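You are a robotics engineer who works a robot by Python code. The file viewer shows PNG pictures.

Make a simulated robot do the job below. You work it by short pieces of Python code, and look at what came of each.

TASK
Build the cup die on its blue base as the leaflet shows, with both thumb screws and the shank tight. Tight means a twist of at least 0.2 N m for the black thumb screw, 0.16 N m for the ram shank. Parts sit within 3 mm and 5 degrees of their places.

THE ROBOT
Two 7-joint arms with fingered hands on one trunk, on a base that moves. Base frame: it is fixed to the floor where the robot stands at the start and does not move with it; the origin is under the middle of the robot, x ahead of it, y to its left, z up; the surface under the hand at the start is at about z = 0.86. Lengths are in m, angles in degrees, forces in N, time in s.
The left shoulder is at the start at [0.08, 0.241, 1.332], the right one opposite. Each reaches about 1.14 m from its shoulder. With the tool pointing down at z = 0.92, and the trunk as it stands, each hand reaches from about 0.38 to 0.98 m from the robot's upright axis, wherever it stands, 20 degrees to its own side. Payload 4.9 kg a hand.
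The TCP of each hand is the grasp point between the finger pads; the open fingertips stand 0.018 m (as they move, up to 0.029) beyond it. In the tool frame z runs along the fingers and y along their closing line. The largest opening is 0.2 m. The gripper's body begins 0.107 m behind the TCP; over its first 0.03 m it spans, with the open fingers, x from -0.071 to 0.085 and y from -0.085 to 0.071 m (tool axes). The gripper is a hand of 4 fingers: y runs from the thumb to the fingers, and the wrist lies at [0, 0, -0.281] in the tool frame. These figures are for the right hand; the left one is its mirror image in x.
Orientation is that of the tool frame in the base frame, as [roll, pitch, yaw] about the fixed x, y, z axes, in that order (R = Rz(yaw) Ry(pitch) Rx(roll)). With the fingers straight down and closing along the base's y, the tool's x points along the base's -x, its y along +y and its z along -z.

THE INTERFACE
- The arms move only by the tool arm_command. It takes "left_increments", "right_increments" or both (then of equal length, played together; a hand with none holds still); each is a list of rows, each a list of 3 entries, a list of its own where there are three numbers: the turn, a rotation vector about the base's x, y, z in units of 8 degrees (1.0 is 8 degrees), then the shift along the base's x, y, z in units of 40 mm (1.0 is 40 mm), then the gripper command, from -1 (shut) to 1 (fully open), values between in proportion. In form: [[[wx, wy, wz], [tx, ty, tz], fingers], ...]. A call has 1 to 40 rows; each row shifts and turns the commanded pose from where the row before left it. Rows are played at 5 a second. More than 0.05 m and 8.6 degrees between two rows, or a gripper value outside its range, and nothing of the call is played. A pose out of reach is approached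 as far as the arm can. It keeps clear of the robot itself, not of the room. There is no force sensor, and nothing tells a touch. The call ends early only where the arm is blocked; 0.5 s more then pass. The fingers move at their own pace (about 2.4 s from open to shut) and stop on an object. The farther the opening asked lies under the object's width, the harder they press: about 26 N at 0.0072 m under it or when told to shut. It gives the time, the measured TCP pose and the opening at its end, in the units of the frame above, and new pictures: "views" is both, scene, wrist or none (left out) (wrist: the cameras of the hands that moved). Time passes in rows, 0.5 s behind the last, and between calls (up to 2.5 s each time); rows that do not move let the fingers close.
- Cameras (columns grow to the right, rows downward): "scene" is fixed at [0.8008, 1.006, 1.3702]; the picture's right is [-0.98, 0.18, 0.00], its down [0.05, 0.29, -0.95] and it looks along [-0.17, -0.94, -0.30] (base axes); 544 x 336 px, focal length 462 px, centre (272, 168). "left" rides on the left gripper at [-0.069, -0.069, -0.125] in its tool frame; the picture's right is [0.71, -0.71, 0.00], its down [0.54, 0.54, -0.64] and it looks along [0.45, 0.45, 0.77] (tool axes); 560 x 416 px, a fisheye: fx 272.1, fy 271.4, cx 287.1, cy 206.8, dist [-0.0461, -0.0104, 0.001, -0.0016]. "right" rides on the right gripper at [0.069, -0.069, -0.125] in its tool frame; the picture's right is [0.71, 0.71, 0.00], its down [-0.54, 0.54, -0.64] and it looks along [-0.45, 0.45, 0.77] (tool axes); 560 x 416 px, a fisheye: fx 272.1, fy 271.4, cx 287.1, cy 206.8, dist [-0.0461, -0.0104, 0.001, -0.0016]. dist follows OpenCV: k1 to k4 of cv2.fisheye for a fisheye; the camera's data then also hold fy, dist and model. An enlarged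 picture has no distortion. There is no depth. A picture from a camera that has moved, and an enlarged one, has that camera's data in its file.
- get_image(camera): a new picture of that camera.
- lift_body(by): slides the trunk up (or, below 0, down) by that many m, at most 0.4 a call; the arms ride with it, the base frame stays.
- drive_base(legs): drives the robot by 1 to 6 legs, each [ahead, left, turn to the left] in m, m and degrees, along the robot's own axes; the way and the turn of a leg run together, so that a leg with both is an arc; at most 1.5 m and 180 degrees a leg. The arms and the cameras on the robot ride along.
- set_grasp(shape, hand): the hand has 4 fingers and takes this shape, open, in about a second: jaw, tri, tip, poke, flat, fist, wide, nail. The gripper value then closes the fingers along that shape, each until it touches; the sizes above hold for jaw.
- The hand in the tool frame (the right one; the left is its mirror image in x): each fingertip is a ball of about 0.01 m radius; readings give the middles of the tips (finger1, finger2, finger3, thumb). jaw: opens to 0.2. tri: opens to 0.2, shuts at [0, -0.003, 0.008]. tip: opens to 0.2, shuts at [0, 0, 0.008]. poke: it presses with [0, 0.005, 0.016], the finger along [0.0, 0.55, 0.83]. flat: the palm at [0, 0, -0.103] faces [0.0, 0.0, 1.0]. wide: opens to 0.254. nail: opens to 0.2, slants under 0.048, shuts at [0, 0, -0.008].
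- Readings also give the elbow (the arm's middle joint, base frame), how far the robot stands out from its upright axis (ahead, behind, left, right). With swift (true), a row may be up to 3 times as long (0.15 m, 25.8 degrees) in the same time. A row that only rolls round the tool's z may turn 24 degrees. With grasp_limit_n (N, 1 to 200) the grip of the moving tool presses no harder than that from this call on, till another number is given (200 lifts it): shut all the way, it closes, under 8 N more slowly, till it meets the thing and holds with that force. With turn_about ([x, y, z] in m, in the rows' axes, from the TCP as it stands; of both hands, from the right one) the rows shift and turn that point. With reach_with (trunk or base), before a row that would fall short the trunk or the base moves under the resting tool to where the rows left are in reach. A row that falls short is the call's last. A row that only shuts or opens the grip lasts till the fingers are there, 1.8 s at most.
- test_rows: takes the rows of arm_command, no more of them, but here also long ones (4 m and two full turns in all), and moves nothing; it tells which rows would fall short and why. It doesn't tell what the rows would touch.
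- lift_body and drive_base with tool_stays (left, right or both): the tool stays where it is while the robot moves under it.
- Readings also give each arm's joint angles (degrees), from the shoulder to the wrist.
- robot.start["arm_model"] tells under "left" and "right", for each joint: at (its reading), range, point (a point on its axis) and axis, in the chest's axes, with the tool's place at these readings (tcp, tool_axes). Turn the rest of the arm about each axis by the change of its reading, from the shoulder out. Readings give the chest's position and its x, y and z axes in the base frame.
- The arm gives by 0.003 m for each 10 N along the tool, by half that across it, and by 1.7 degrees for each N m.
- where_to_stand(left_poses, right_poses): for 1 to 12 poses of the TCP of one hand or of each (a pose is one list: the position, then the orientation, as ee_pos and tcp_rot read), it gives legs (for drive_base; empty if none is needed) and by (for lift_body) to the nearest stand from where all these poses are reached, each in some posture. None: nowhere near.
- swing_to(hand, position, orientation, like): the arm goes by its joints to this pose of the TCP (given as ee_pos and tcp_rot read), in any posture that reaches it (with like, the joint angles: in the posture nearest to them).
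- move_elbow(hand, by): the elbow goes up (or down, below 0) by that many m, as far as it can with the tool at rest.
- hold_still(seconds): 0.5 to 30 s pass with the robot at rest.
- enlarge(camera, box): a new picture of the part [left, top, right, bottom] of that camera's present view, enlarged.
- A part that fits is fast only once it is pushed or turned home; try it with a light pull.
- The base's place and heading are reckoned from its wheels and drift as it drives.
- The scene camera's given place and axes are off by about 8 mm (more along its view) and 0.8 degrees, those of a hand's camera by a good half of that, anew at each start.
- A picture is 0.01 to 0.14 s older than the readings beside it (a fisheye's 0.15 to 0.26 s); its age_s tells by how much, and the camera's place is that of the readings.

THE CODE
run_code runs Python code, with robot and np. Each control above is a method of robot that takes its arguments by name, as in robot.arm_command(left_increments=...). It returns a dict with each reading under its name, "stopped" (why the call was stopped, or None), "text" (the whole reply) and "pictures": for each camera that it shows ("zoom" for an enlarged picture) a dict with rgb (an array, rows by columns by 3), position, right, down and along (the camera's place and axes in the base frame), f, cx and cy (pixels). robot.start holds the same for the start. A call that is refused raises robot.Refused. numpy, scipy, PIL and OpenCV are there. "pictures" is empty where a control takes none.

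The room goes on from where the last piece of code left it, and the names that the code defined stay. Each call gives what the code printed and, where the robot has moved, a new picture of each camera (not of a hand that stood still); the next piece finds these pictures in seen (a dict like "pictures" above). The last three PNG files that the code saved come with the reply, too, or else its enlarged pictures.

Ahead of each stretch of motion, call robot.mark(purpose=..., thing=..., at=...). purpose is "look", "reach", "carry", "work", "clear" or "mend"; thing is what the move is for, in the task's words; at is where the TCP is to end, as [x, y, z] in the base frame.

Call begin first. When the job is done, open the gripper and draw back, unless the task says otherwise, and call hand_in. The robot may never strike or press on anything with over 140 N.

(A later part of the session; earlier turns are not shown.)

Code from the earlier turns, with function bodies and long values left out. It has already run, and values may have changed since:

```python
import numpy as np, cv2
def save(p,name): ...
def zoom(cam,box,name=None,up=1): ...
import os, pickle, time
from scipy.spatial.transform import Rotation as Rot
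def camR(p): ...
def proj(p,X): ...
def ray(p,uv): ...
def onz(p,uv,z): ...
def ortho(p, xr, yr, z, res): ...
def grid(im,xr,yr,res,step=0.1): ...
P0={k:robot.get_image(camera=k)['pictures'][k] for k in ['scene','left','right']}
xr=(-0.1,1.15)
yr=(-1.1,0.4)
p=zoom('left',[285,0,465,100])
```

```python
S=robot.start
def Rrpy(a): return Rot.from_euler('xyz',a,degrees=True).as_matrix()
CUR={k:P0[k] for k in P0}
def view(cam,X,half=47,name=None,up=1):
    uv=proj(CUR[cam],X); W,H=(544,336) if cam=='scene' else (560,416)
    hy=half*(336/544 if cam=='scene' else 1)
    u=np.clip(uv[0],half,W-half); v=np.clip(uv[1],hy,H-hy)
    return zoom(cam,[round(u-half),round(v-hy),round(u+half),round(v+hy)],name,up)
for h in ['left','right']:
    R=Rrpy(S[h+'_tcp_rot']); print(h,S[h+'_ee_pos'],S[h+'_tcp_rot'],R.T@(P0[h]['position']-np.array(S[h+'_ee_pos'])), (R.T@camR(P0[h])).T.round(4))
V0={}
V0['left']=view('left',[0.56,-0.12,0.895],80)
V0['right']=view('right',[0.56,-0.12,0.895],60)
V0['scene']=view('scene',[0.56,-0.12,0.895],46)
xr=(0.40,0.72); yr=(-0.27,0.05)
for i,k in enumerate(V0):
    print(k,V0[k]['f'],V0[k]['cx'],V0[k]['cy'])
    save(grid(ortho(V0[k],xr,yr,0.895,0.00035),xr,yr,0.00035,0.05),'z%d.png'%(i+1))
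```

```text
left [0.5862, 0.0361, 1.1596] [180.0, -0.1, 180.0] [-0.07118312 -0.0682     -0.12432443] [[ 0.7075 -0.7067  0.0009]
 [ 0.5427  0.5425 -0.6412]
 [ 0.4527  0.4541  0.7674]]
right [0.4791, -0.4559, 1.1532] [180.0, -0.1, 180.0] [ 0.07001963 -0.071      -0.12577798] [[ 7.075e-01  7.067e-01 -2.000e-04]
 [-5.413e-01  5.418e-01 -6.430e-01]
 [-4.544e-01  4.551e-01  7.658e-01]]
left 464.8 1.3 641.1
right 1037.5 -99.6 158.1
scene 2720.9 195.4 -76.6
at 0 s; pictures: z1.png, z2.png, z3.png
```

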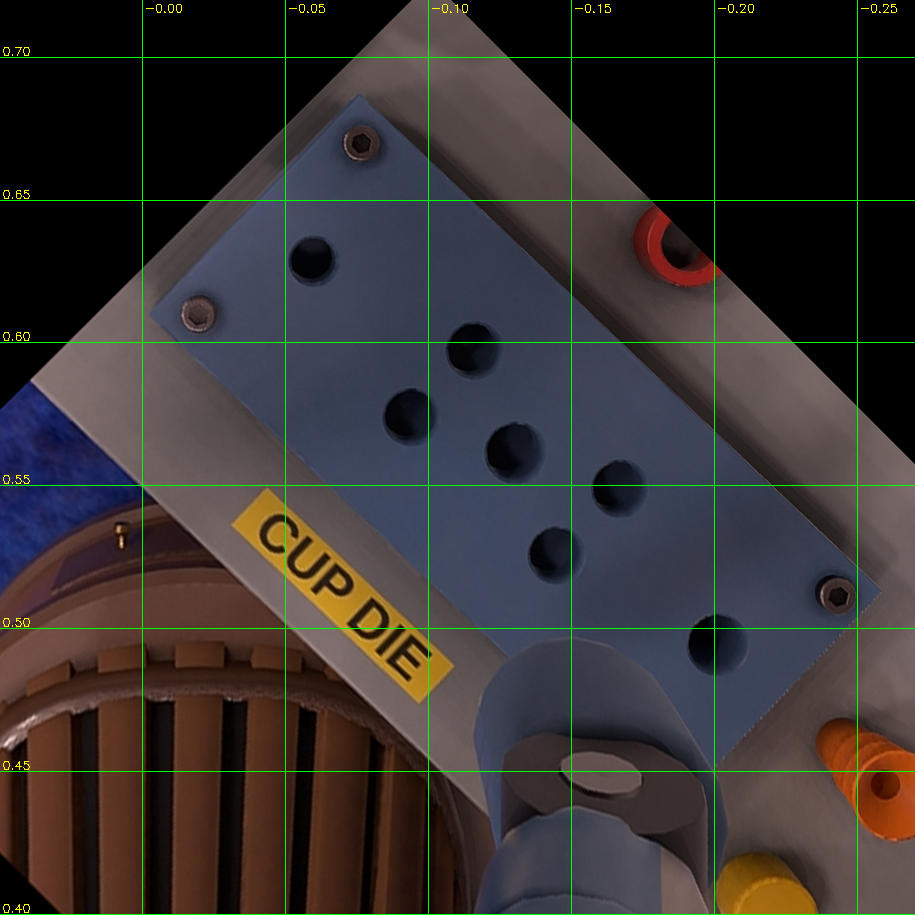

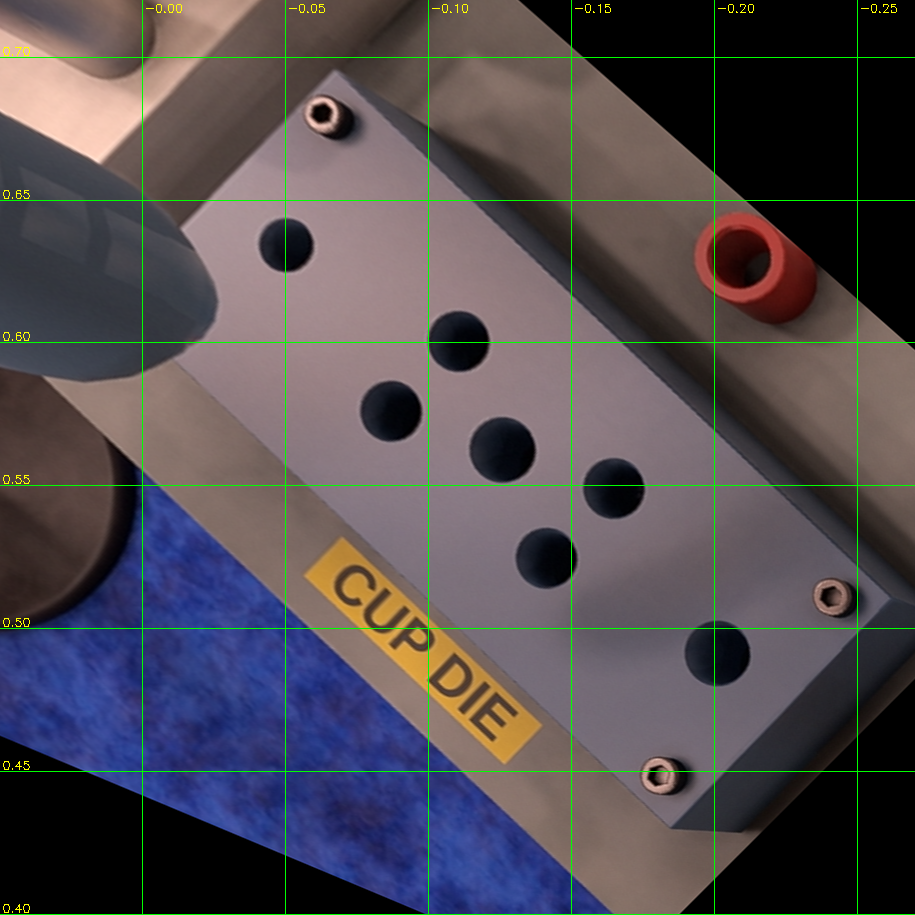

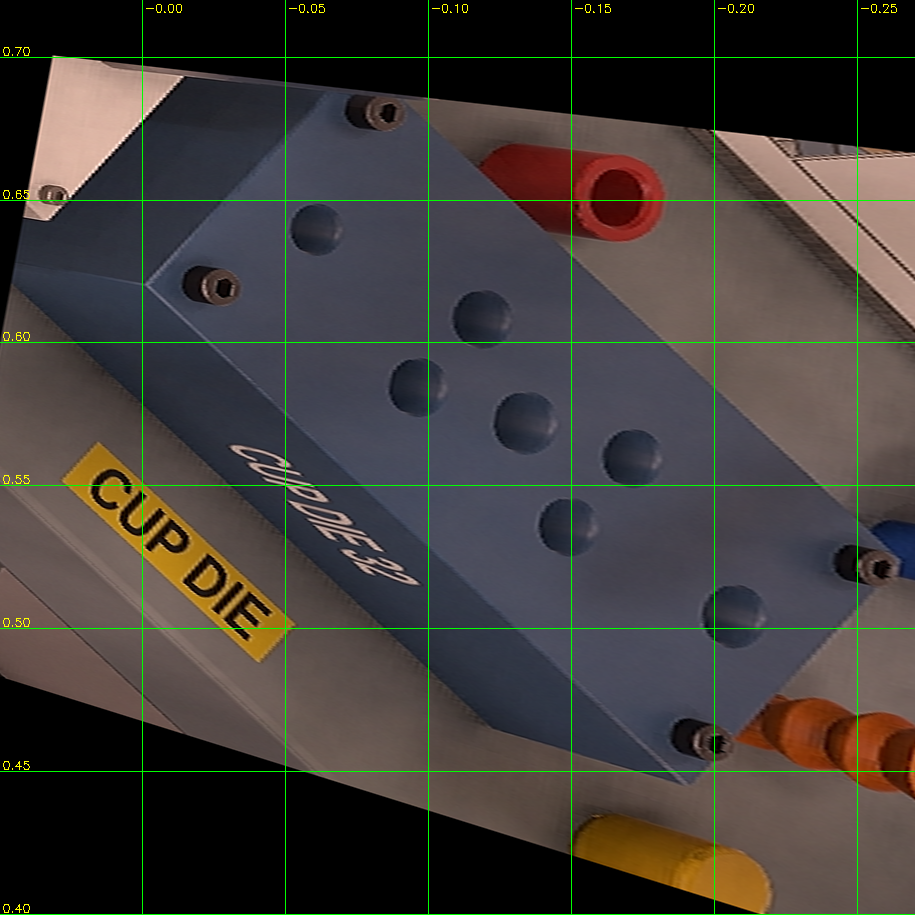

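```python
from scipy.optimize import least_squares
from scipy.ndimage import map_coordinates, gaussian_filter1d
def samp(p,X):
    uv=proj(p,X)-0.5; im=p['rgb'].astype(np.float32)
    ok=(uv[...,0]>=0)&(uv[...,0]<=im.shape[1]-1)&(uv[...,1]>=0)&(uv[...,1]<=im.shape[0]-1)
    return np.stack([map_coordinates(im[...,c],[uv[...,1],uv[...,0]],order=1,mode='nearest') for c in range(3)],-1),ok
def fitcircle(p,c,r,w=0.003,arc=(0,360),fixr=False,sign=0,tol=None,iters=2,n=120):
    c=np.array(c,float); rng=np.random.default_rng(0); r0=r
    pix=np.linalg.norm(c-p['position'])/p['f']
    tol=tol or max(0.00012,0.6*pix)
    for it in range(iters):
        a=np.radians(np.linspace(arc[0],arc[1],n,endpoint=False)); st=max(pix/3,0.00002)
        rr=np.arange(max(r-w,0.0003),r+w,st)
        X=c+np.stack([np.cos(a)[:,None]*rr,np.sin(a)[:,None]*rr,0*a[:,None]*rr],-1)
        I,ok=samp(p,X); I=np.sqrt(I+8)
        I=gaussian_filter1d(I,0.7,axis=0,mode='nearest')
        G=gaussian_filter1d(I,max(1.0,0.9*pix/st),axis=1,order=1,mode='nearest')
        g=np.linalg.norm(G,axis=-1)*ok
        if sign: g=g*(np.sign(G.sum(-1))==sign)
        pts=[];ws=[]
        for i in range(n):
            gi=g[i]; k=np.where((gi[1:-1]>gi[:-2])&(gi[1:-1]>=gi[2:])&(gi[1:-1]>0.35*gi.max()))[0]+1
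            for j in k[np.argsort(-gi[k])][:3]:
                d=0.5*(gi[j-1]-gi[j+1])/(gi[j-1]-2*gi[j]+gi[j+1]-1e-12); q=rr[j]+d*st
                pts.append([c[0]+q*np.cos(a[i]),c[1]+q*np.sin(a[i])]); ws.append(gi[j])
        pts=np.array(pts); ws=np.array(ws); ws=np.minimum(ws/np.median(ws),1.5)**0.7
        best=(-1,None)
        for _ in range(500):
            A,B,C=pts[rng.choice(len(pts),3,replace=False)]
            M=2*np.array([B-A,C-A])
            if abs(np.linalg.det(M))<1e-9: continue
            o=np.linalg.solve(M,[B@B-A@A,C@C-A@A]); q=np.linalg.norm(A-o)
            if abs(q-r0)>(max(0.0006,0.04*r0) if fixr else max(0.0015,0.15*r0)) or np.linalg.norm(o-c[:2])>1.3*w: continue
            s=(ws*np.exp(-0.5*((np.linalg.norm(pts-o,axis=1)-q)/tol)**2)).sum()
            if s>best[0]: best=(s,np.r_[o,q])
        if best[1] is None: return None
        x=best[1]
        for _ in range(3):
            e=np.linalg.norm(pts-x[:2],axis=1)-x[2]; m=abs(e)<2*tol
            f=lambda y:(np.linalg.norm(pts[m]-y[:2],axis=1)-(r0 if fixr else y[2]))*ws[m]*1e3
            x=least_squares(f,x,x_scale=1e-3).x
            if fixr: x[2]=r0
        c=np.r_[x[:2],c[2]]; r=x[2]; w=max(min(w,0.0012),4*pix)
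    e=np.linalg.norm(pts[m]-x[:2],axis=1)-x[2]
    return dict(c=c,r=r,frac=m.sum()/n,rms=e.std(),pts=pts[m],p=p)
def patch(p,c,half,N=220):
    res=2*half/N; return ortho(p,(c[0]-half+res/2,c[0]+half-res/2+1e-9),(c[1]-half+res/2,c[1]+half-res/2+1e-9),c[2],res)[:N,:N]
def showfit(f,label='',N=220,gain=True):
    half=f['r']*1.7; im=patch(f['p'],f['c'],half,N).copy()
    if gain: im=np.clip(255*(im/max(np.percentile(im,99),1))**0.75,0,255).astype(np.uint8)
    out=np.zeros((N,N,3),np.uint8); out[:im.shape[0],:im.shape[1]]=im; s=N/2/half
    for q in f['pts'][::2]:
        cv2.circle(out,(int(N/2-(q[1]-f['c'][1])*s),int(N/2-(q[0]-f['c'][0])*s)),0,(0,255,0),-1)
    cv2.putText(out,label,(2,12),0,0.42,(255,255,0),1); return out
def montage(ims,name,cols=5):
    h=max(i.shape[0] for i in ims); w=max(i.shape[1] for i in ims); cols=min(cols,len(ims)); rows=-(-len(ims)//cols)
    M=np.zeros((rows*h,cols*w,3),np.uint8)
    for k,i in enumerate(ims): M[k//cols*h:k//cols*h+i.shape[0],k%cols*w:k%cols*w+i.shape[1]]=i
    save(M,name)
g={'left':{'hL':(0.629,-0.0595),'sBL':(0.597,-0.116),'sFL':(0.574,-0.094),'hC':(0.5615,-0.130),'sBR':(0.549,-0.167),'sFR':(0.526,-0.145),'hR':(0.494,-0.201)},
 'right':{'hL':(0.634,-0.0505),'sBL':(0.600,-0.111),'sFL':(0.576,-0.087),'hC':(0.5625,-0.126),'sBR':(0.549,-0.165),'sFR':(0.5245,-0.1415),'hR':(0.491,-0.201)},
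 'scene':{'hL':(0.6395,-0.061),'sBL':(0.608,-0.119),'sFL':(0.584,-0.0965),'hC':(0.572,-0.134),'sBR':(0.5595,-0.1715),'sFR':(0.5355,-0.149),'hR':(0.504,-0.207)}}
RH={'hL':0.009,'sBL':0.0102,'sFL':0.0102,'hC':0.011,'sBR':0.0102,'sFR':0.0102,'hR':0.011}
OBS=[]; ims=[]
def addobs(cam,name,p,X,state,w=1.0):
    d=(np.array(X)-p['position'])@camR(p); d/=np.linalg.norm(d)
    raw=p.get('raw',p)
    OBS.append(dict(cam=cam,name=name,d=d,pos=raw['position'].copy(),R=camR(raw),t=state['time'],w=w))
for cam in g:
    for k,xy in g[cam].items():
        X=np.r_[xy,0.895]; p=V0['scene'] if cam=='scene' else view(cam,X,30)
        f=fitcircle(p,X,RH[k],0.002); print(cam,k,p['f'],f['c'].round(4),round(f['r']*2000,2),round(f['frac'],2),round(f['rms']*1e3,3))
        ims.append(showfit(f,cam+k,150)); addobs(cam,k,p,f['c'],S)
montage(ims,'z1.png',7)
```

```text
left hL 1326.4 [ 0.629  -0.0595  0.895 ] 15.67 0.94 0.1
left sBL 1152.0 [ 0.5978 -0.1156  0.895 ] 17.78 0.97 0.115
left sFL 1224.7 [ 0.5746 -0.0936  0.895 ] 17.83 0.99 0.118
left hC 1043.5 [ 0.5622 -0.1299  0.895 ] 19.28 0.97 0.167
left sBR 927.7 [ 0.5498 -0.1662  0.895 ] 17.72 0.94 0.159
left sFR 1062.9 [ 0.5264 -0.1442  0.895 ] 17.83 0.94 0.156
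left hR 837.6 [ 0.4944 -0.2008  0.895 ] 20.58 0.99 0.209
right hL 2089.0 [ 0.6343 -0.0503  0.895 ] 18.84 1.0 0.067
right sBL 2089.0 [ 0.6006 -0.1105  0.895 ] 21.24 1.0 0.073
right sFL 2089.0 [ 0.5762 -0.0869  0.895 ] 21.29 1.0 0.078
right hC 2089.0 [ 0.5626 -0.1259  0.895 ] 22.87 1.0 0.089
right sBR 2089.0 [ 0.5492 -0.1648  0.895 ] 21.21 0.97 0.095
right sFR 2089.0 [ 0.5248 -0.1412  0.895 ] 21.23 0.95 0.097
right hR 2089.0 [ 0.4915 -0.201   0.895 ] 22.8 0.92 0.077
scene hL 2720.9 [ 0.6398 -0.0607  0.895 ] 18.11 0.92 0.179
scene sBL 2720.9 [ 0.6084 -0.1187  0.895 ] 20.43 0.88 0.209
scene sFL 2720.9 [ 0.5845 -0.0963  0.895 ] 20.4 0.89 0.185
scene hC 2720.9 [ 0.5721 -0.1338  0.895 ] 21.98 0.88 0.19
scene sBR 2720.9 [ 0.5597 -0.1713  0.895 ] 20.4 0.95 0.228
scene sFR 2720.9 [ 0.5358 -0.1488  0.895 ] 20.4 0.91 0.222
scene hR 2720.9 [ 0.5044 -0.2069  0.895 ] 22.06 0.94 0.227
at 0 s; pictures: z1.png
```

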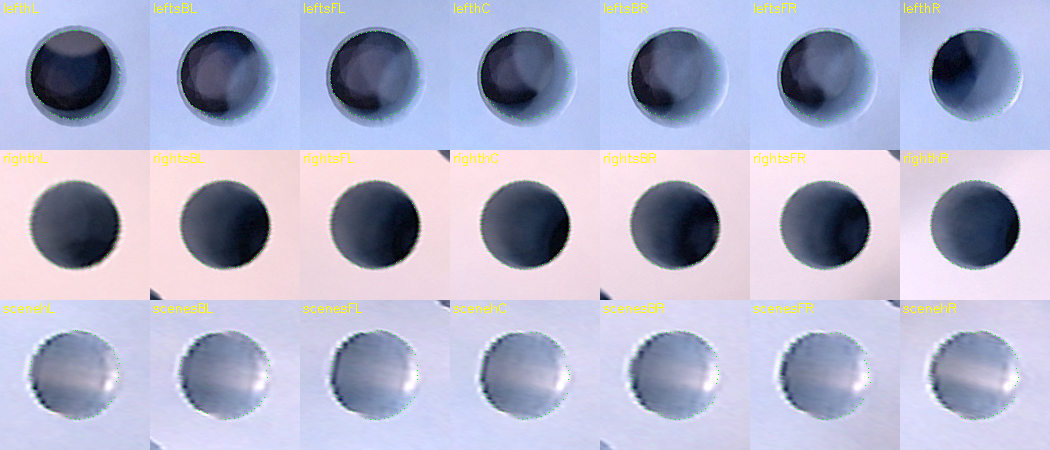

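```python
zoom('right',[150,190,240,290],'z1.png',1.6)
zoom('right',[205,150,295,250],'z2.png',1.6)
zoom('right',[180,260,280,370],'z3.png',1.6)
```

```text
at 0 s; pictures: z1.png, z2.png, z3.png
```

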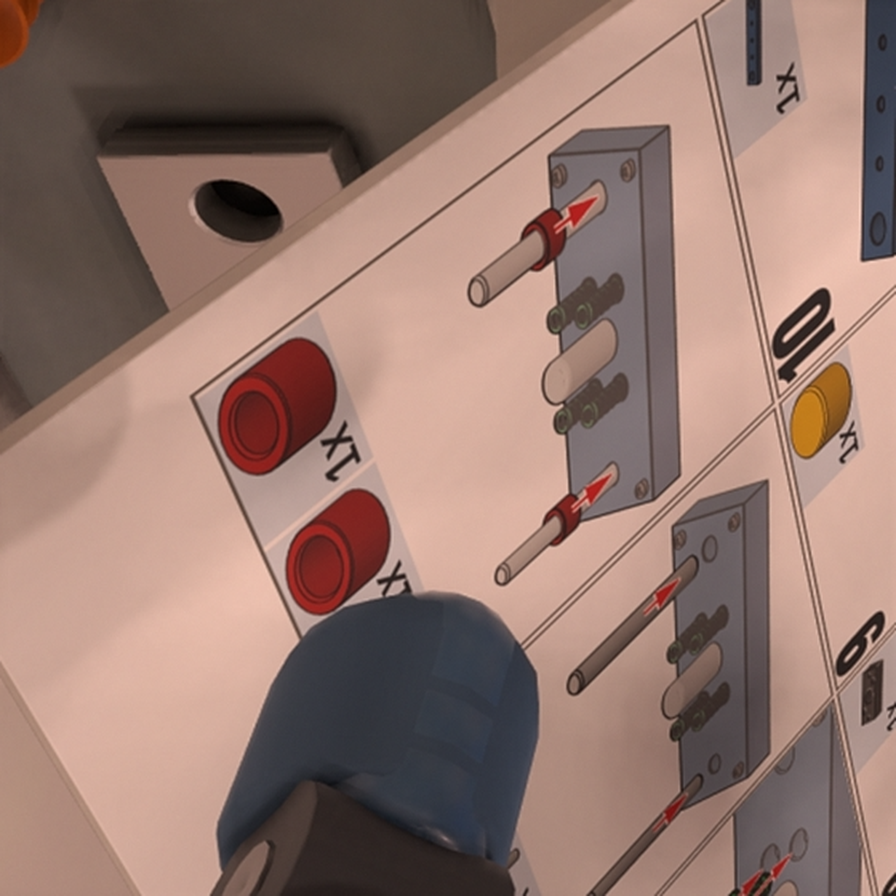

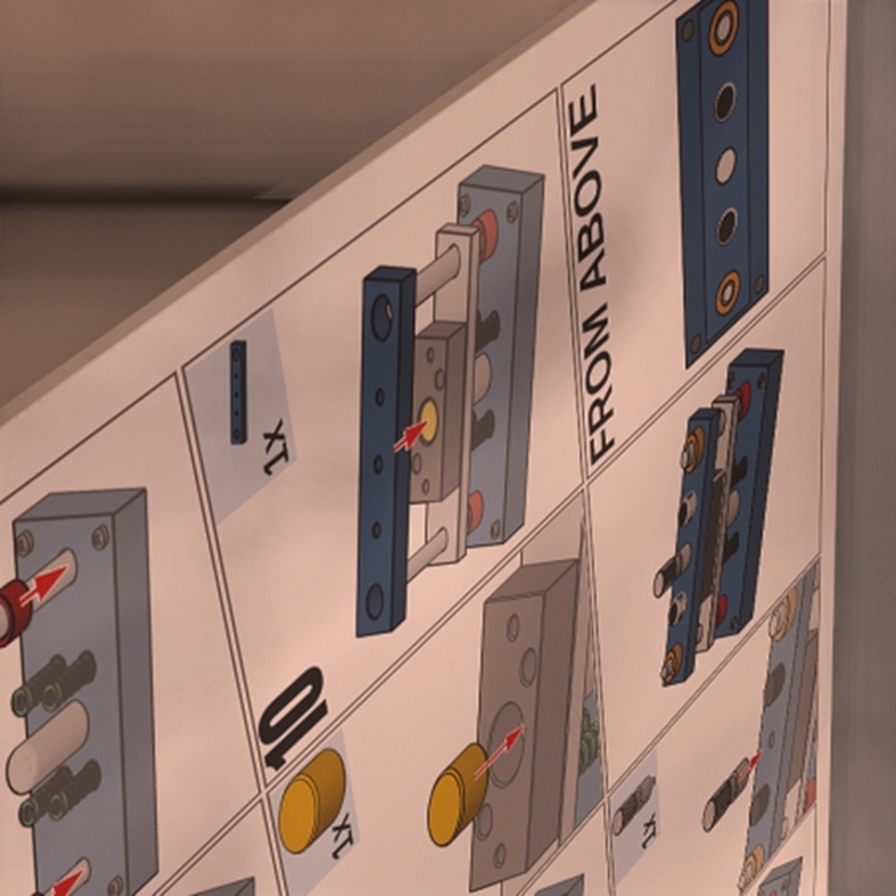

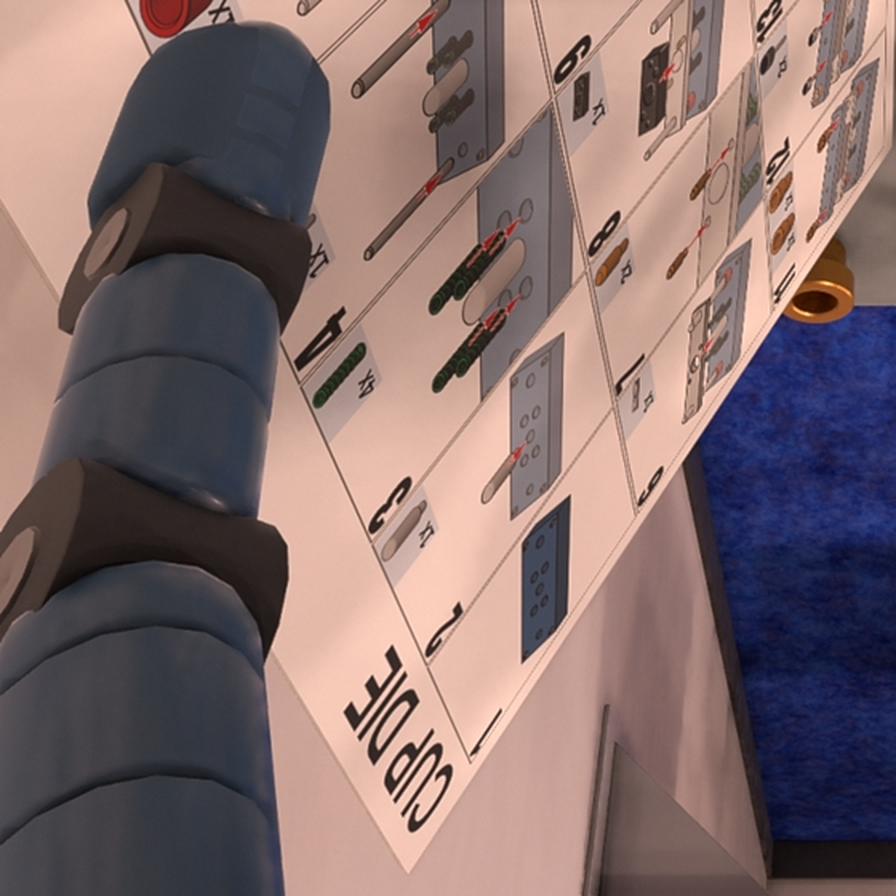

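```python
OBS=[o for o in OBS if o['cam']!='left' or o['name']=='hR']
CAL={k:np.zeros(6) for k in ['left','right','scene']}
def corr(cam,p):
    raw=p.get('raw',p); q=dict(raw); R=camR(raw); c=CAL[cam]
    R2=R@Rot.from_rotvec(c[3:]).as_matrix(); q['position']=raw['position']+R@c[:3]
    q['right'],q['down'],q['along']=R2.T; q['raw']={k:raw[k] for k in ['position','right','down','along']}; q['raw']=raw; q['cam']=cam
    return q
def view(cam,X,half=47,name=None,up=1):
    uv=proj(corr(cam,CUR[cam]),X); W,H=(544,336) if cam=='scene' else (560,416)
    hy=half*(336/544 if cam=='scene' else 1)
    u=np.clip(uv[0],half,W-half); v=np.clip(uv[1],hy,H-hy)
    return corr(cam,zoom(cam,[round(u-half),round(v-hy),round(u+half),round(v+hy)],name,up))
ims=[]
for k,xy in g['left'].items():
    if k=='hR': continue
    X=np.r_[xy,0.895]; p=view('left',X,30)
    f=fitcircle(p,X,RH[k]*0.985,0.001,fixr=True); print(k,f['c'].round(4),round(f['r']*2000,2),round(f['frac'],2),round(f['rms']*1e3,3))
    ims.append(showfit(f,k,150)); addobs('left',k,p,f['c'],S)
montage(ims,'z1.png',7)
xr=(0.15,0.55); yr=(-0.65,-0.17)
p=view('right',[0.33,-0.45,0.87],130); save(grid(ortho(p,xr,yr,0.88,0.0005),xr,yr,0.0005,0.05),'z2.png')
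p=view('scene',[0.33,-0.42,0.87],60); save(grid(ortho(p,xr,yr,0.88,0.0005),xr,yr,0.0005,0.05),'z3.png')
```

```text
hL [ 0.6288 -0.0596  0.895 ] 17.73 0.92 0.062
sBL [ 0.5967 -0.1162  0.895 ] 20.09 0.38 0.145
sFL [ 0.5734 -0.0938  0.895 ] 20.09 0.46 0.192
hC [ 0.5611 -0.1307  0.895 ] 21.67 0.58 0.191
sBR [ 0.5489 -0.1674  0.895 ] 20.09 0.62 0.184
sFR [ 0.5253 -0.145   0.895 ] 20.09 0.62 0.16
at 0 s; pictures: z1.png, z2.png, z3.png
```

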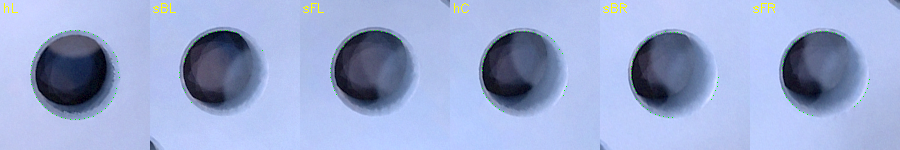

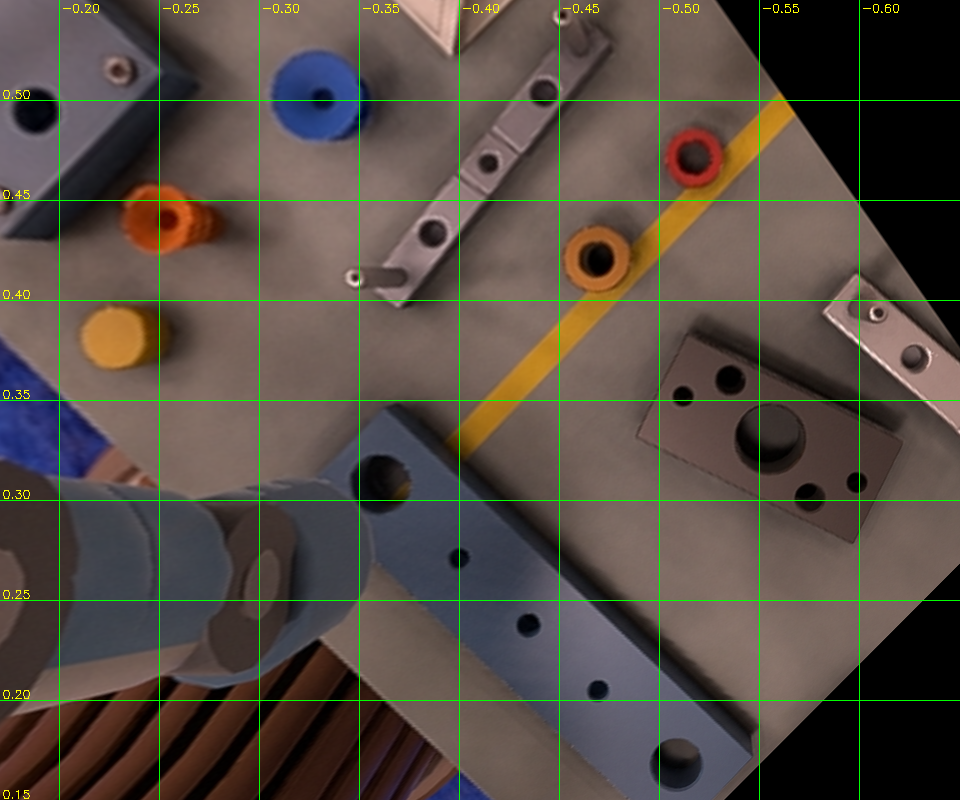

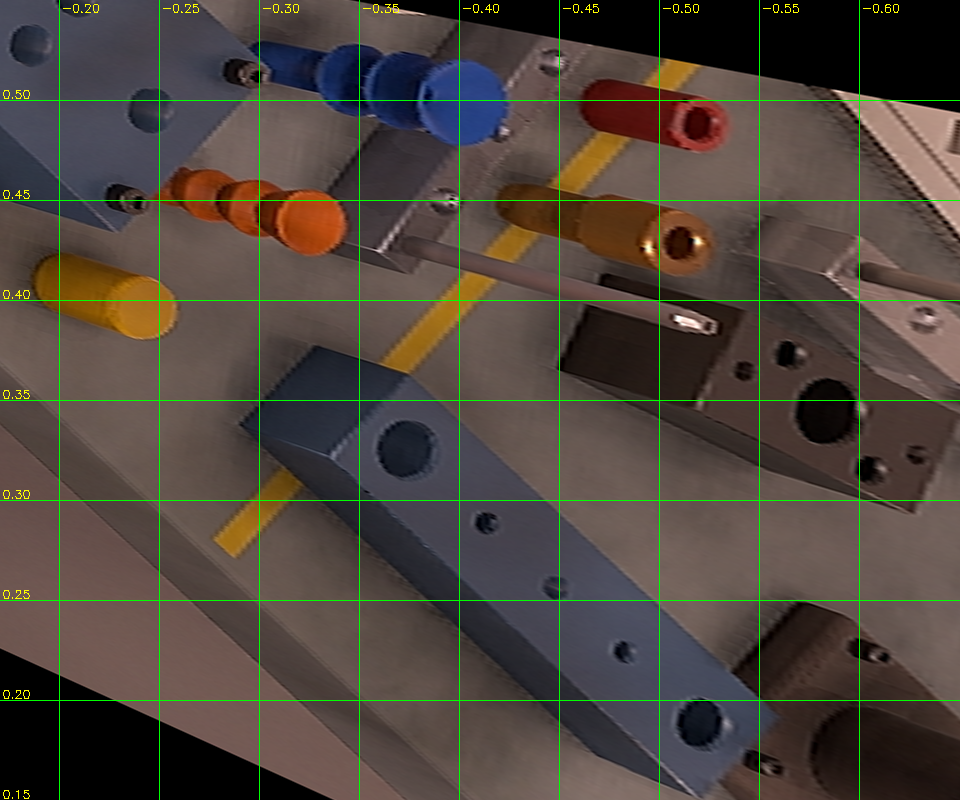

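```python
g2={'right':{'tp_big':(0.3085,-0.361,0.015),'tp_s1':(0.271,-0.400,0.0053),'tp_c':(0.238,-0.4345,0.006),'tp_s2':(0.205,-0.469,0.0053),'tp_small':(0.1685,-0.5085,0.013),
 'db_t1':(0.352,-0.5115,0.0052),'db_d1':(0.3605,-0.5355,0.0075),'db_c':(0.331,-0.555,0.0178),'db_d2':(0.3015,-0.575,0.0075),'db_t2':(0.309,-0.5985,0.0052),
 'col2':(0.471,-0.5175,0.0145),'bush2':(0.421,-0.469,0.0168),'pad':(0.3815,-0.226,0.0155)},
 'scene':{'tp_big':(0.3255,-0.374,0.015),'tp_s1':(0.289,-0.4135,0.0053),'tp_c':(0.2565,-0.448,0.006),'tp_s2':(0.224,-0.4825,0.0053),'tp_small':(0.1885,-0.521,0.013),
 'db_t1':(0.3645,-0.542,0.0052),'db_d1':(0.373,-0.566,0.0075),'db_c':(0.3445,-0.585,0.0178),'db_d2':(0.315,-0.606,0.0075),'db_t2':(0.3225,-0.629,0.0052),
 'col2':(0.4885,-0.52,0.0142),'bush2':(0.429,-0.5105,0.0168),'pad':(0.396,-0.2425,0.0155)}}
ims=[]
for cam in g2:
    for k,(x,y,r) in g2[cam].items():
        X=np.r_[x,y,0.88]; p=view(cam,X,45 if cam=='scene' else 30)
        f=fitcircle(p,X,r,0.0018)
        if f is None: print(cam,k,'none'); continue
        print(cam,k,f['c'].round(4),round(f['r']*2000,2),round(f['frac'],2),round(f['rms']*1e3,3))
        ims.append(showfit(f,cam+k,150)); addobs(cam,k,p,f['c'],S,0.6)
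montage(ims,'z1.png',7)
PTS={}
def tri(obs):
    A=np.zeros((3,3)); b=np.zeros(3)
    for o in obs:
        c=CAL[o['cam']]; d=o['R']@Rot.from_rotvec(c[3:]).apply(o['d']); P=o['pos']+o['R']@c[:3]
        M=np.eye(3)-np.outer(d,d); A+=M; b+=M@P
    return np.linalg.solve(A,b)
def BA(verbose=True,extra=None):
    names=sorted({o['name'] for o in OBS}); names=[n for n in names if len({(o['cam'],o['t'] if o['cam']!='scene' else 0) for o in OBS if o['name']==n})>1]
    ob=[o for o in OBS if o['name'] in names]; cams=['left','right','scene']
    shots=sorted({(o['cam'],o['t']) for o in ob if o['cam']!='scene'})
    x0=np.r_[np.concatenate([CAL[c] for c in cams]),np.concatenate([tri([o for o in ob if o['name']==n]) for n in names]),np.zeros(6*len(shots))]
    ci=np.array([cams.index(o['cam']) for o in ob]); ni=np.array([names.index(o['name']) for o in ob])
    si=np.array([shots.index((o['cam'],o['t'])) if o['cam']!='scene' else len(shots) for o in ob])
    Rs=np.array([o['R'] for o in ob]); Ps=np.array([o['pos'] for o in ob]); D=np.array([o['d'] for o in ob]); W=np.array([o['w'] for o in ob])
    sg=np.array([[.004,.004,.006,.008,.008,.008]]*2+[[.007,.007,.012,.014,.014,.014]])
    n0=18+3*len(names)
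    def err(x):
        C=x[:18].reshape(3,6); X=x[18:n0].reshape(-1,3); E=np.r_[x[n0:].reshape(-1,6),np.zeros((1,6))]
        c=C[ci]+E[si]; q=np.einsum('nji,nj->ni',Rs,X[ni]-Ps)-c[:,:3]; q=Rot.from_rotvec(-c[:,3:]).apply(q)
        return q-D*(q*D).sum(1,keepdims=True),np.linalg.norm(q,axis=1)
    def res(x):
        e,dist=err(x); s=np.hypot(0.00008,0.0002*dist)
        r=[(e/s[:,None]*W[:,None]).ravel(),(x[:18]/sg.ravel()),(x[n0:].reshape(-1,6)/SHOTSIG).ravel()]
        if extra: r.append(extra(dict(zip(names,x[18:n0].reshape(-1,3)))))
        return np.concatenate(r)
    s=least_squares(res,x0,x_scale=1e-3,loss='soft_l1',f_scale=2.0); x=s.x
    cov=np.linalg.inv(s.jac.T@s.jac); sd=np.sqrt(np.diag(cov))
    for i,c in enumerate(cams):
        CAL[c]=x[6*i:6*i+6].copy()
        if verbose: print(c,(CAL[c][:3]*1e3).round(2),np.degrees(CAL[c][3:]).round(3),'+-',(sd[6*i:6*i+3]*1e3).round(2),np.degrees(sd[6*i+3:6*i+6]).round(2))
    PTS.update(dict(zip(names,x[18:n0].reshape(-1,3))))
    e,_=err(x); e=np.linalg.norm(e,axis=1)*1e3
    global SHOT; SHOT=dict(zip(shots,x[n0:].reshape(-1,6)))
    if verbose: print('rms mm',np.sqrt((e**2).mean()).round(3),[(ob[i]['cam'],ob[i]['name'],ob[i]['t'],e[i].round(2)) for i in np.argsort(-e)[:5]])
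SHOTSIG=np.array([.0004]*3+[.0008]*3)
def flat(P):
    r=[]
    for grp in [['hL','sBL','sFL','hC','sBR','sFR','hR'],[k for k in P if k.startswith('tp_')],[k for k in P if k.startswith('db_')]]:
        z=np.array([P[k][2] for k in grp if k in P]); r+=list((z-z.mean())/0.0001) if len(z) else []
    return np.array(r)
BA(extra=flat)
for k in PTS: print(k,PTS[k].round(4))
print(np.linalg.norm(PTS['hL']-PTS['hR']),np.linalg.norm(PTS['tp_big']-PTS['tp_small']))
```

```text
right tp_big [ 0.3082 -0.3607  0.88  ] 29.2 0.99 0.11
right tp_s1 [ 0.2711 -0.3999  0.88  ] 9.45 1.0 0.049
right tp_c [ 0.2374 -0.4341  0.88  ] 11.89 0.98 0.152
numpy/_core/fromnumeric.py:3860: RuntimeWarning: Mean of empty slice.
  return _methods._mean(a, axis=axis, dtype=dtype,
numpy/_core/_methods.py:144: RuntimeWarning: invalid value encountered in scalar divide
  ret = ret.dtype.type(ret / rcount)
Traceback (most recent call last):
  File "code12", line 12, in <module>
    f=fitcircle(p,X,r,0.0018)
  File "code9", line 30, in fitcircle
    A,B,C=pts[rng.choice(len(pts),3,replace=False)]
              ~~~~~~~~~~^^^^^^^^^^^^^^^^^^^^^^^^^^
ValueError: a must be a positive integer unless no samples are taken
at 0 s; pictures: 053_zoom.png, 054_zoom.png, 055_zoom.png
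```

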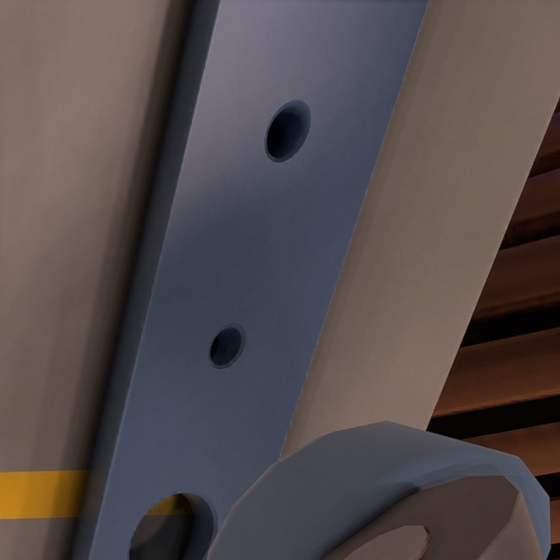

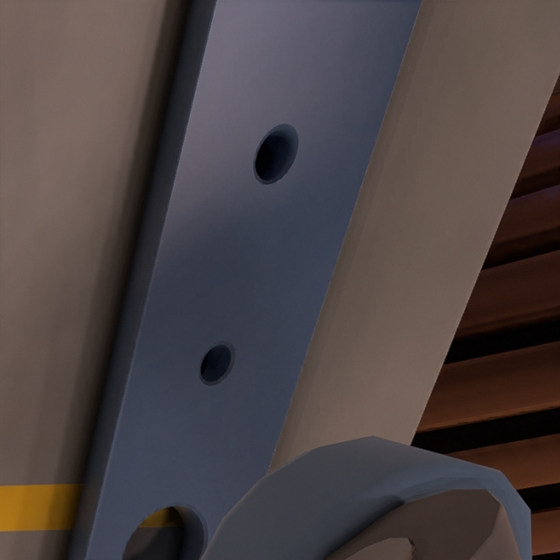

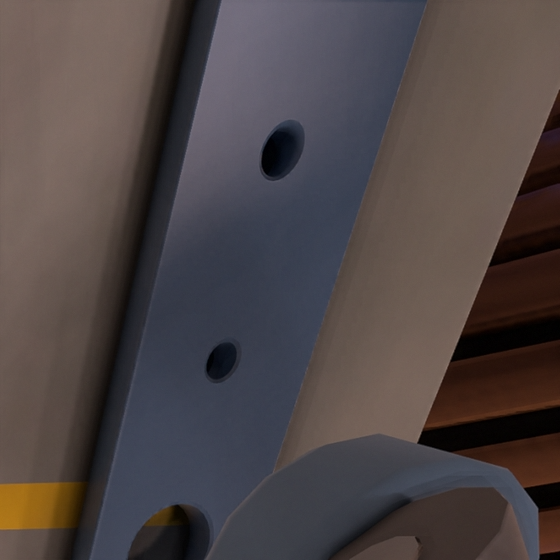

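```python
def view(cam,X,half=47,name=None,up=1):
    uv=proj(corr(cam,CUR[cam]),X); W,H=(544,336) if cam=='scene' else (560,416)
    for hf in [half,half*1.6,half*2.5,130]:
        hy=hf*(336/544 if cam=='scene' else 1)
        u=np.clip(uv[0],hf,W-hf); v=np.clip(uv[1],hy,H-hy)
        p=corr(cam,zoom(cam,[round(u-hf),round(v-hy),round(u+hf),round(v+hy)],name,up))
        q=proj(p,X)
        if 15<q[0]<p['rgb'].shape[1]-15 and 15<q[1]<p['rgb'].shape[0]-15: break
    return p
_fc=fitcircle
def fitcircle(*a,**k):
    try: return _fc(*a,**k)
    except (ValueError,IndexError): return None
OBS=[o for o in OBS if not o['name'].startswith('tp_')]
ims=[]
for cam in g2:
    for k,(x,y,r) in g2[cam].items():
        X=np.r_[x,y,0.88]; p=view(cam,X,45 if cam=='scene' else 30)
        f=fitcircle(p,X,r,0.0018)
        if f is None: print(cam,k,'none'); continue
        print(cam,k,f['c'].round(4),round(f['r']*2000,2),round(f['frac'],2),round(f['rms']*1e3,3))
        ims.append(showfit(f,cam+k,150)); addobs(cam,k,p,f['c'],S,0.6)
montage(ims,'z1.png',7)
PTS={}
def tri(obs):
    A=np.zeros((3,3)); b=np.zeros(3)
    for o in obs:
        c=CAL[o['cam']]; d=o['R']@Rot.from_rotvec(c[3:]).apply(o['d']); P=o['pos']+o['R']@c[:3]
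        M=np.eye(3)-np.outer(d,d); A+=M; b+=M@P
    return np.linalg.solve(A,b)
def BA(verbose=True,extra=None):
    names=sorted({o['name'] for o in OBS}); names=[n for n in names if len({(o['cam'],o['t'] if o['cam']!='scene' else 0) for o in OBS if o['name']==n})>1]
    ob=[o for o in OBS if o['name'] in names]; cams=['left','right','scene']
    shots=sorted({(o['cam'],o['t']) for o in ob if o['cam']!='scene'})
    x0=np.r_[np.concatenate([CAL[c] for c in cams]),np.concatenate([tri([o for o in ob if o['name']==n]) for n in names]),np.zeros(6*len(shots))]
    ci=np.array([cams.index(o['cam']) for o in ob]); ni=np.array([names.index(o['name']) for o in ob])
    si=np.array([shots.index((o['cam'],o['t'])) if o['cam']!='scene' else len(shots) for o in ob])
    Rs=np.array([o['R'] for o in ob]); Ps=np.array([o['pos'] for o in ob]); D=np.array([o['d'] for o in ob]); W=np.array([o['w'] for o in ob])
    sg=np.array([[.004,.004,.006,.008,.008,.008]]*2+[[.007,.007,.012,.014,.014,.014]])
    n0=18+3*len(names)
    def err(x):
        C=x[:18].reshape(3,6); X=x[18:n0].reshape(-1,3); E=np.r_[x[n0:].reshape(-1,6),np.zeros((1,6))]
        c=C[ci]+E[si]; q=np.einsum('nji,nj->ni',Rs,X[ni]-Ps)-c[:,:3]; q=Rot.from_rotvec(-c[:,3:]).apply(q)
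        return q-D*(q*D).sum(1,keepdims=True),np.linalg.norm(q,axis=1)
    def res(x):
        e,dist=err(x); s=np.hypot(0.00008,0.0002*dist)
        r=[(e/s[:,None]*W[:,None]).ravel(),(x[:18]/sg.ravel()),(x[n0:].reshape(-1,6)/SHOTSIG).ravel()]
        if extra: r.append(extra(dict(zip(names,x[18:n0].reshape(-1,3)))))
        return np.concatenate(r)
    s=least_squares(res,x0,x_scale=1e-3,loss='soft_l1',f_scale=2.0); x=s.x
    cov=np.linalg.inv(s.jac.T@s.jac); sd=np.sqrt(np.diag(cov))
    for i,c in enumerate(cams):
        CAL[c]=x[6*i:6*i+6].copy()
        if verbose: print(c,(CAL[c][:3]*1e3).round(2),np.degrees(CAL[c][3:]).round(3),'+-',(sd[6*i:6*i+3]*1e3).round(2),np.degrees(sd[6*i+3:6*i+6]).round(2))
    PTS.update(dict(zip(names,x[18:n0].reshape(-1,3))))
    e,_=err(x); e=np.linalg.norm(e,axis=1)*1e3
    global SHOT; SHOT=dict(zip(shots,x[n0:].reshape(-1,6)))
    if verbose: print('rms mm',np.sqrt((e**2).mean()).round(3),[(ob[i]['cam'],ob[i]['name'],ob[i]['t'],float(e[i].round(2))) for i in np.argsort(-e)[:5]])
SHOTSIG=np.array([.0004]*3+[.0008]*3)
def flat(P):
    r=[]
    for grp in [['hL','sBL','sFL','hC','sBR','sFR','hR'],[k for k in P if k.startswith('tp_')],[k for k in P if k.startswith('db_')]]:
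        z=np.array([P[k][2] for k in grp if k in P]); r+=list((z-z.mean())/0.0001) if len(z) else []
    return np.array(r)
BA(extra=flat)
for k in PTS: print(k,PTS[k].round(4))
print(np.linalg.norm(PTS['hL']-PTS['hR']))
```

```text
right tp_big [ 0.3082 -0.3607  0.88  ] 29.2 0.99 0.104
right tp_s1 [ 0.2711 -0.3999  0.88  ] 9.45 1.0 0.046
right tp_c [ 0.2374 -0.4341  0.88  ] 11.89 0.98 0.15
right tp_s2 [ 0.2052 -0.469   0.88  ] 9.78 1.0 0.194
right tp_small [ 0.1682 -0.5081  0.88  ] 25.37 1.0 0.179
right db_t1 [ 0.3521 -0.5116  0.88  ] 10.61 1.0 0.009
right db_d1 [ 0.3602 -0.5351  0.88  ] 13.35 0.64 0.105
right db_c [ 0.331  -0.5554  0.88  ] 35.53 0.71 0.26
right db_d2 none
right db_t2 none
right col2 [ 0.4715 -0.5173  0.88  ] 28.28 0.99 0.042
right bush2 [ 0.4207 -0.4683  0.88  ] 33.41 1.0 0.049
right pad [ 0.3808 -0.2269  0.88  ] 29.86 0.79 0.127
scene tp_big [ 0.3248 -0.3742  0.88  ] 30.4 0.85 0.232
scene tp_s1 [ 0.2886 -0.4131  0.88  ] 11.02 0.85 0.316
scene tp_c [ 0.2564 -0.4481  0.88  ] 12.03 0.98 0.233
scene tp_s2 [ 0.2242 -0.4829  0.88  ] 10.92 0.82 0.302
scene tp_small [ 0.1889 -0.5194  0.88  ] 23.74 0.74 0.295
scene db_t1 [ 0.3648 -0.542   0.88  ] 9.71 0.82 0.299
scene db_d1 [ 0.3725 -0.5652  0.88  ] 14.36 0.79 0.348
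scene db_c [ 0.3438 -0.5853  0.88  ] 34.77 0.73 0.318
scene db_d2 [ 0.3149 -0.6055  0.88  ] 14.31 0.88 0.35
scene db_t2 [ 0.3229 -0.629   0.88  ] 9.59 0.79 0.317
scene col2 [ 0.4879 -0.52    0.88  ] 27.05 0.84 0.246
scene bush2 [ 0.4289 -0.5077  0.88  ] 31.89 0.62 0.253
scene pad [ 0.3963 -0.2404  0.88  ] 31.49 0.91 0.278
left [-0.63  0.49 -4.37] [0.11  0.645 0.667] +- [3.29 3.28 4.11] [0.39 0.31 0.29]
right [ 0.35 -2.29  6.75] [ 0.638 -0.11  -0.249] +- [3.54 3.63 4.89] [0.12 0.25 0.27]
scene [ 2.23 -5.63 -2.42] [-0.162  0.528  0.182] +- [5.52 5.19 9.72] [0.2  0.23 0.3 ]
rms mm 0.205 [('scene', 'pad', 0.0, 0.64), ('scene', 'tp_small', 0.0, 0.51), ('scene', 'tp_c', 0.0, 0.5), ('scene', 'db_c', 0.0, 0.39), ('scene', 'tp_s1', 0.0, 0.35)]
bush2 [ 0.4197 -0.4731  0.891 ]
col2 [ 0.4701 -0.5195  0.88  ]
db_c [ 0.3335 -0.5567  0.8882]
db_d1 [ 0.3617 -0.537   0.8882]
db_t1 [ 0.3539 -0.5144  0.8882]
hC [ 0.5573 -0.1387  0.8939]
hL [ 0.6264 -0.0663  0.8938]
hR [ 0.4886 -0.2108  0.8938]
pad [ 0.3808 -0.2374  0.8811]
sBL [ 0.5939 -0.1239  0.8939]
sBR [ 0.5446 -0.1762  0.8939]
sFL [ 0.5701 -0.1011  0.8938]
sFR [ 0.5207 -0.1533  0.8939]
tp_big [ 0.31   -0.3672  0.8819]
tp_c [ 0.2407 -0.4388  0.882 ]
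tp_s1 [ 0.2736 -0.4054  0.8819]
tp_s2 [ 0.209  -0.4728  0.8819]
tp_small [ 0.1724 -0.5112  0.8819]
0.19966122003895398
at 0 s; pictures: z1.png
```

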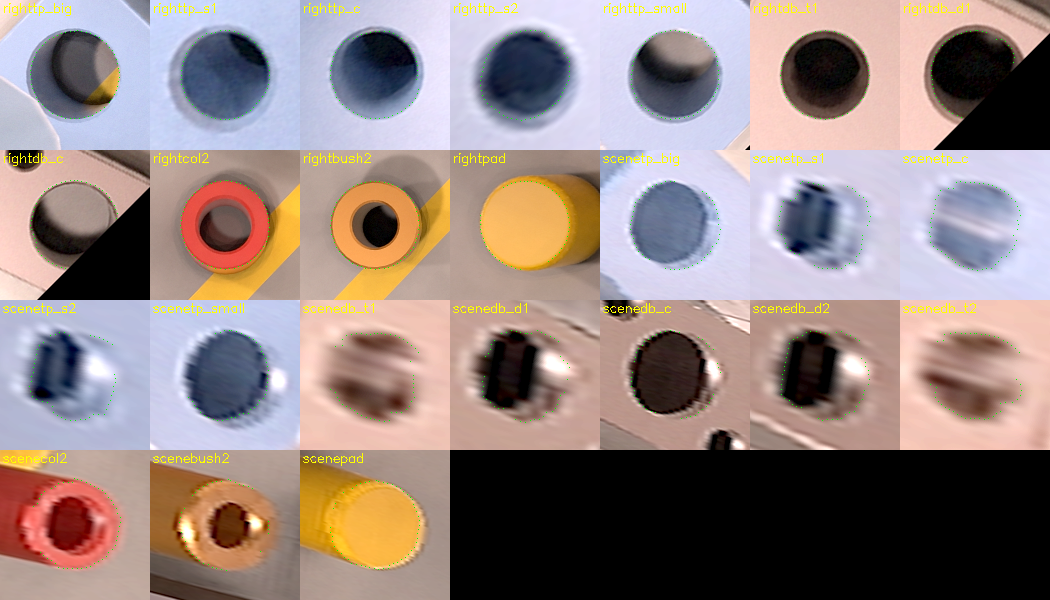

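```python
def setT():
    global O,E1,E2,TH
    O=PTS['hC'].copy(); E1=PTS['hR']-PTS['hL']; E1[2]=0; E1/=np.linalg.norm(E1); E2=np.cross([0,0,1],E1); TH=np.degrees(np.arctan2(E1[1],E1[0]))
setT(); print(O,E1,E2,TH)
def W(u,v,z): return np.r_[(O+u*E1+v*E2)[:2],z]
def T(X): X=np.asarray(X); return np.r_[(X-O)@E1,(X-O)@E2,X[2]]
def planeview(p,o,a,b,ar,br,res,step=None,gam=1):
    A=np.arange(ar[0],ar[1],res); B=np.arange(br[1],br[0],-res)
    X=o+A[None,:,None]*a+B[:,None,None]*b; uv=proj(p,X).astype(np.float32)-0.5
    im=cv2.remap(p['rgb'],uv[...,0],uv[...,1],cv2.INTER_CUBIC)
    if gam!=1: im=(255*(im/255.)**gam).astype(np.uint8)
    if step:
        ov=im.copy()
        for x in np.arange(np.ceil(ar[0]/step)*step,ar[1],step):
            c=int(round((x-ar[0])/res)); cv2.line(ov,(c,0),(c,im.shape[0]),(0,255,0),1)
        for y in np.arange(np.ceil(br[0]/step)*step,br[1],step):
            r=int(round((br[1]-y)/res)); cv2.line(ov,(0,r),(im.shape[1],r),(0,255,0),1)
        im=cv2.addWeighted(im,0.65,ov,0.35,0)
        for x in np.arange(np.ceil(ar[0]/step)*step,ar[1],step): cv2.putText(im,'%.0f'%(x*1e3),(int((x-ar[0])/res)+2,11),0,0.36,(255,255,0),1)
        for y in np.arange(np.ceil(br[0]/step)*step,br[1],step): cv2.putText(im,'%.0f'%(y*1e3),(1,int((br[1]-y)/res)-2),0,0.36,(255,255,0),1)
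    return im
def top(p,ur,vr,z,res,step=0.02,gam=1): return planeview(p,W(0,0,z),E1,E2,ur,vr,res,step,gam)
def side(p,X,half,zr,res,step=0.01,gam=1):
    d=np.array(X,float)-p['position']; d[2]=0; d/=np.linalg.norm(d); a=np.cross(d,[0,0,1])
    return planeview(p,np.r_[X[0],X[1],0],a,np.array([0,0,1.]),(-half,half),zr,res,step,gam)
pl=view('left',W(-0.23,0,0.89),75); ps=view('scene',W(-0.23,0.02,0.92),62)
montage([top(pl,(-0.36,-0.1),(-0.12,0.12),0.894,0.00045),top(ps,(-0.36,-0.1),(-0.12,0.12),0.894,0.00045)],'z1.png')
ps=view('scene',W(0.72,0.03,0.88),46)
save(top(ps,(0.45,0.95),(-0.14,0.25),0.862,0.0005,0.05),'z2.png')
ps=view('scene',W(-0.2,0.3,0.87),75)
save(top(ps,(-0.4,0.1),(0.05,0.55),0.862,0.0006,0.05),'z3.png')
```

```text
[ 0.55734171 -0.13870248  0.89386192] [-0.69017874 -0.72363893  0.        ] [ 0.72363893 -0.69017874  0.        ] -133.644259309785
at 0 s; pictures: z1.png, z2.png, z3.png
```

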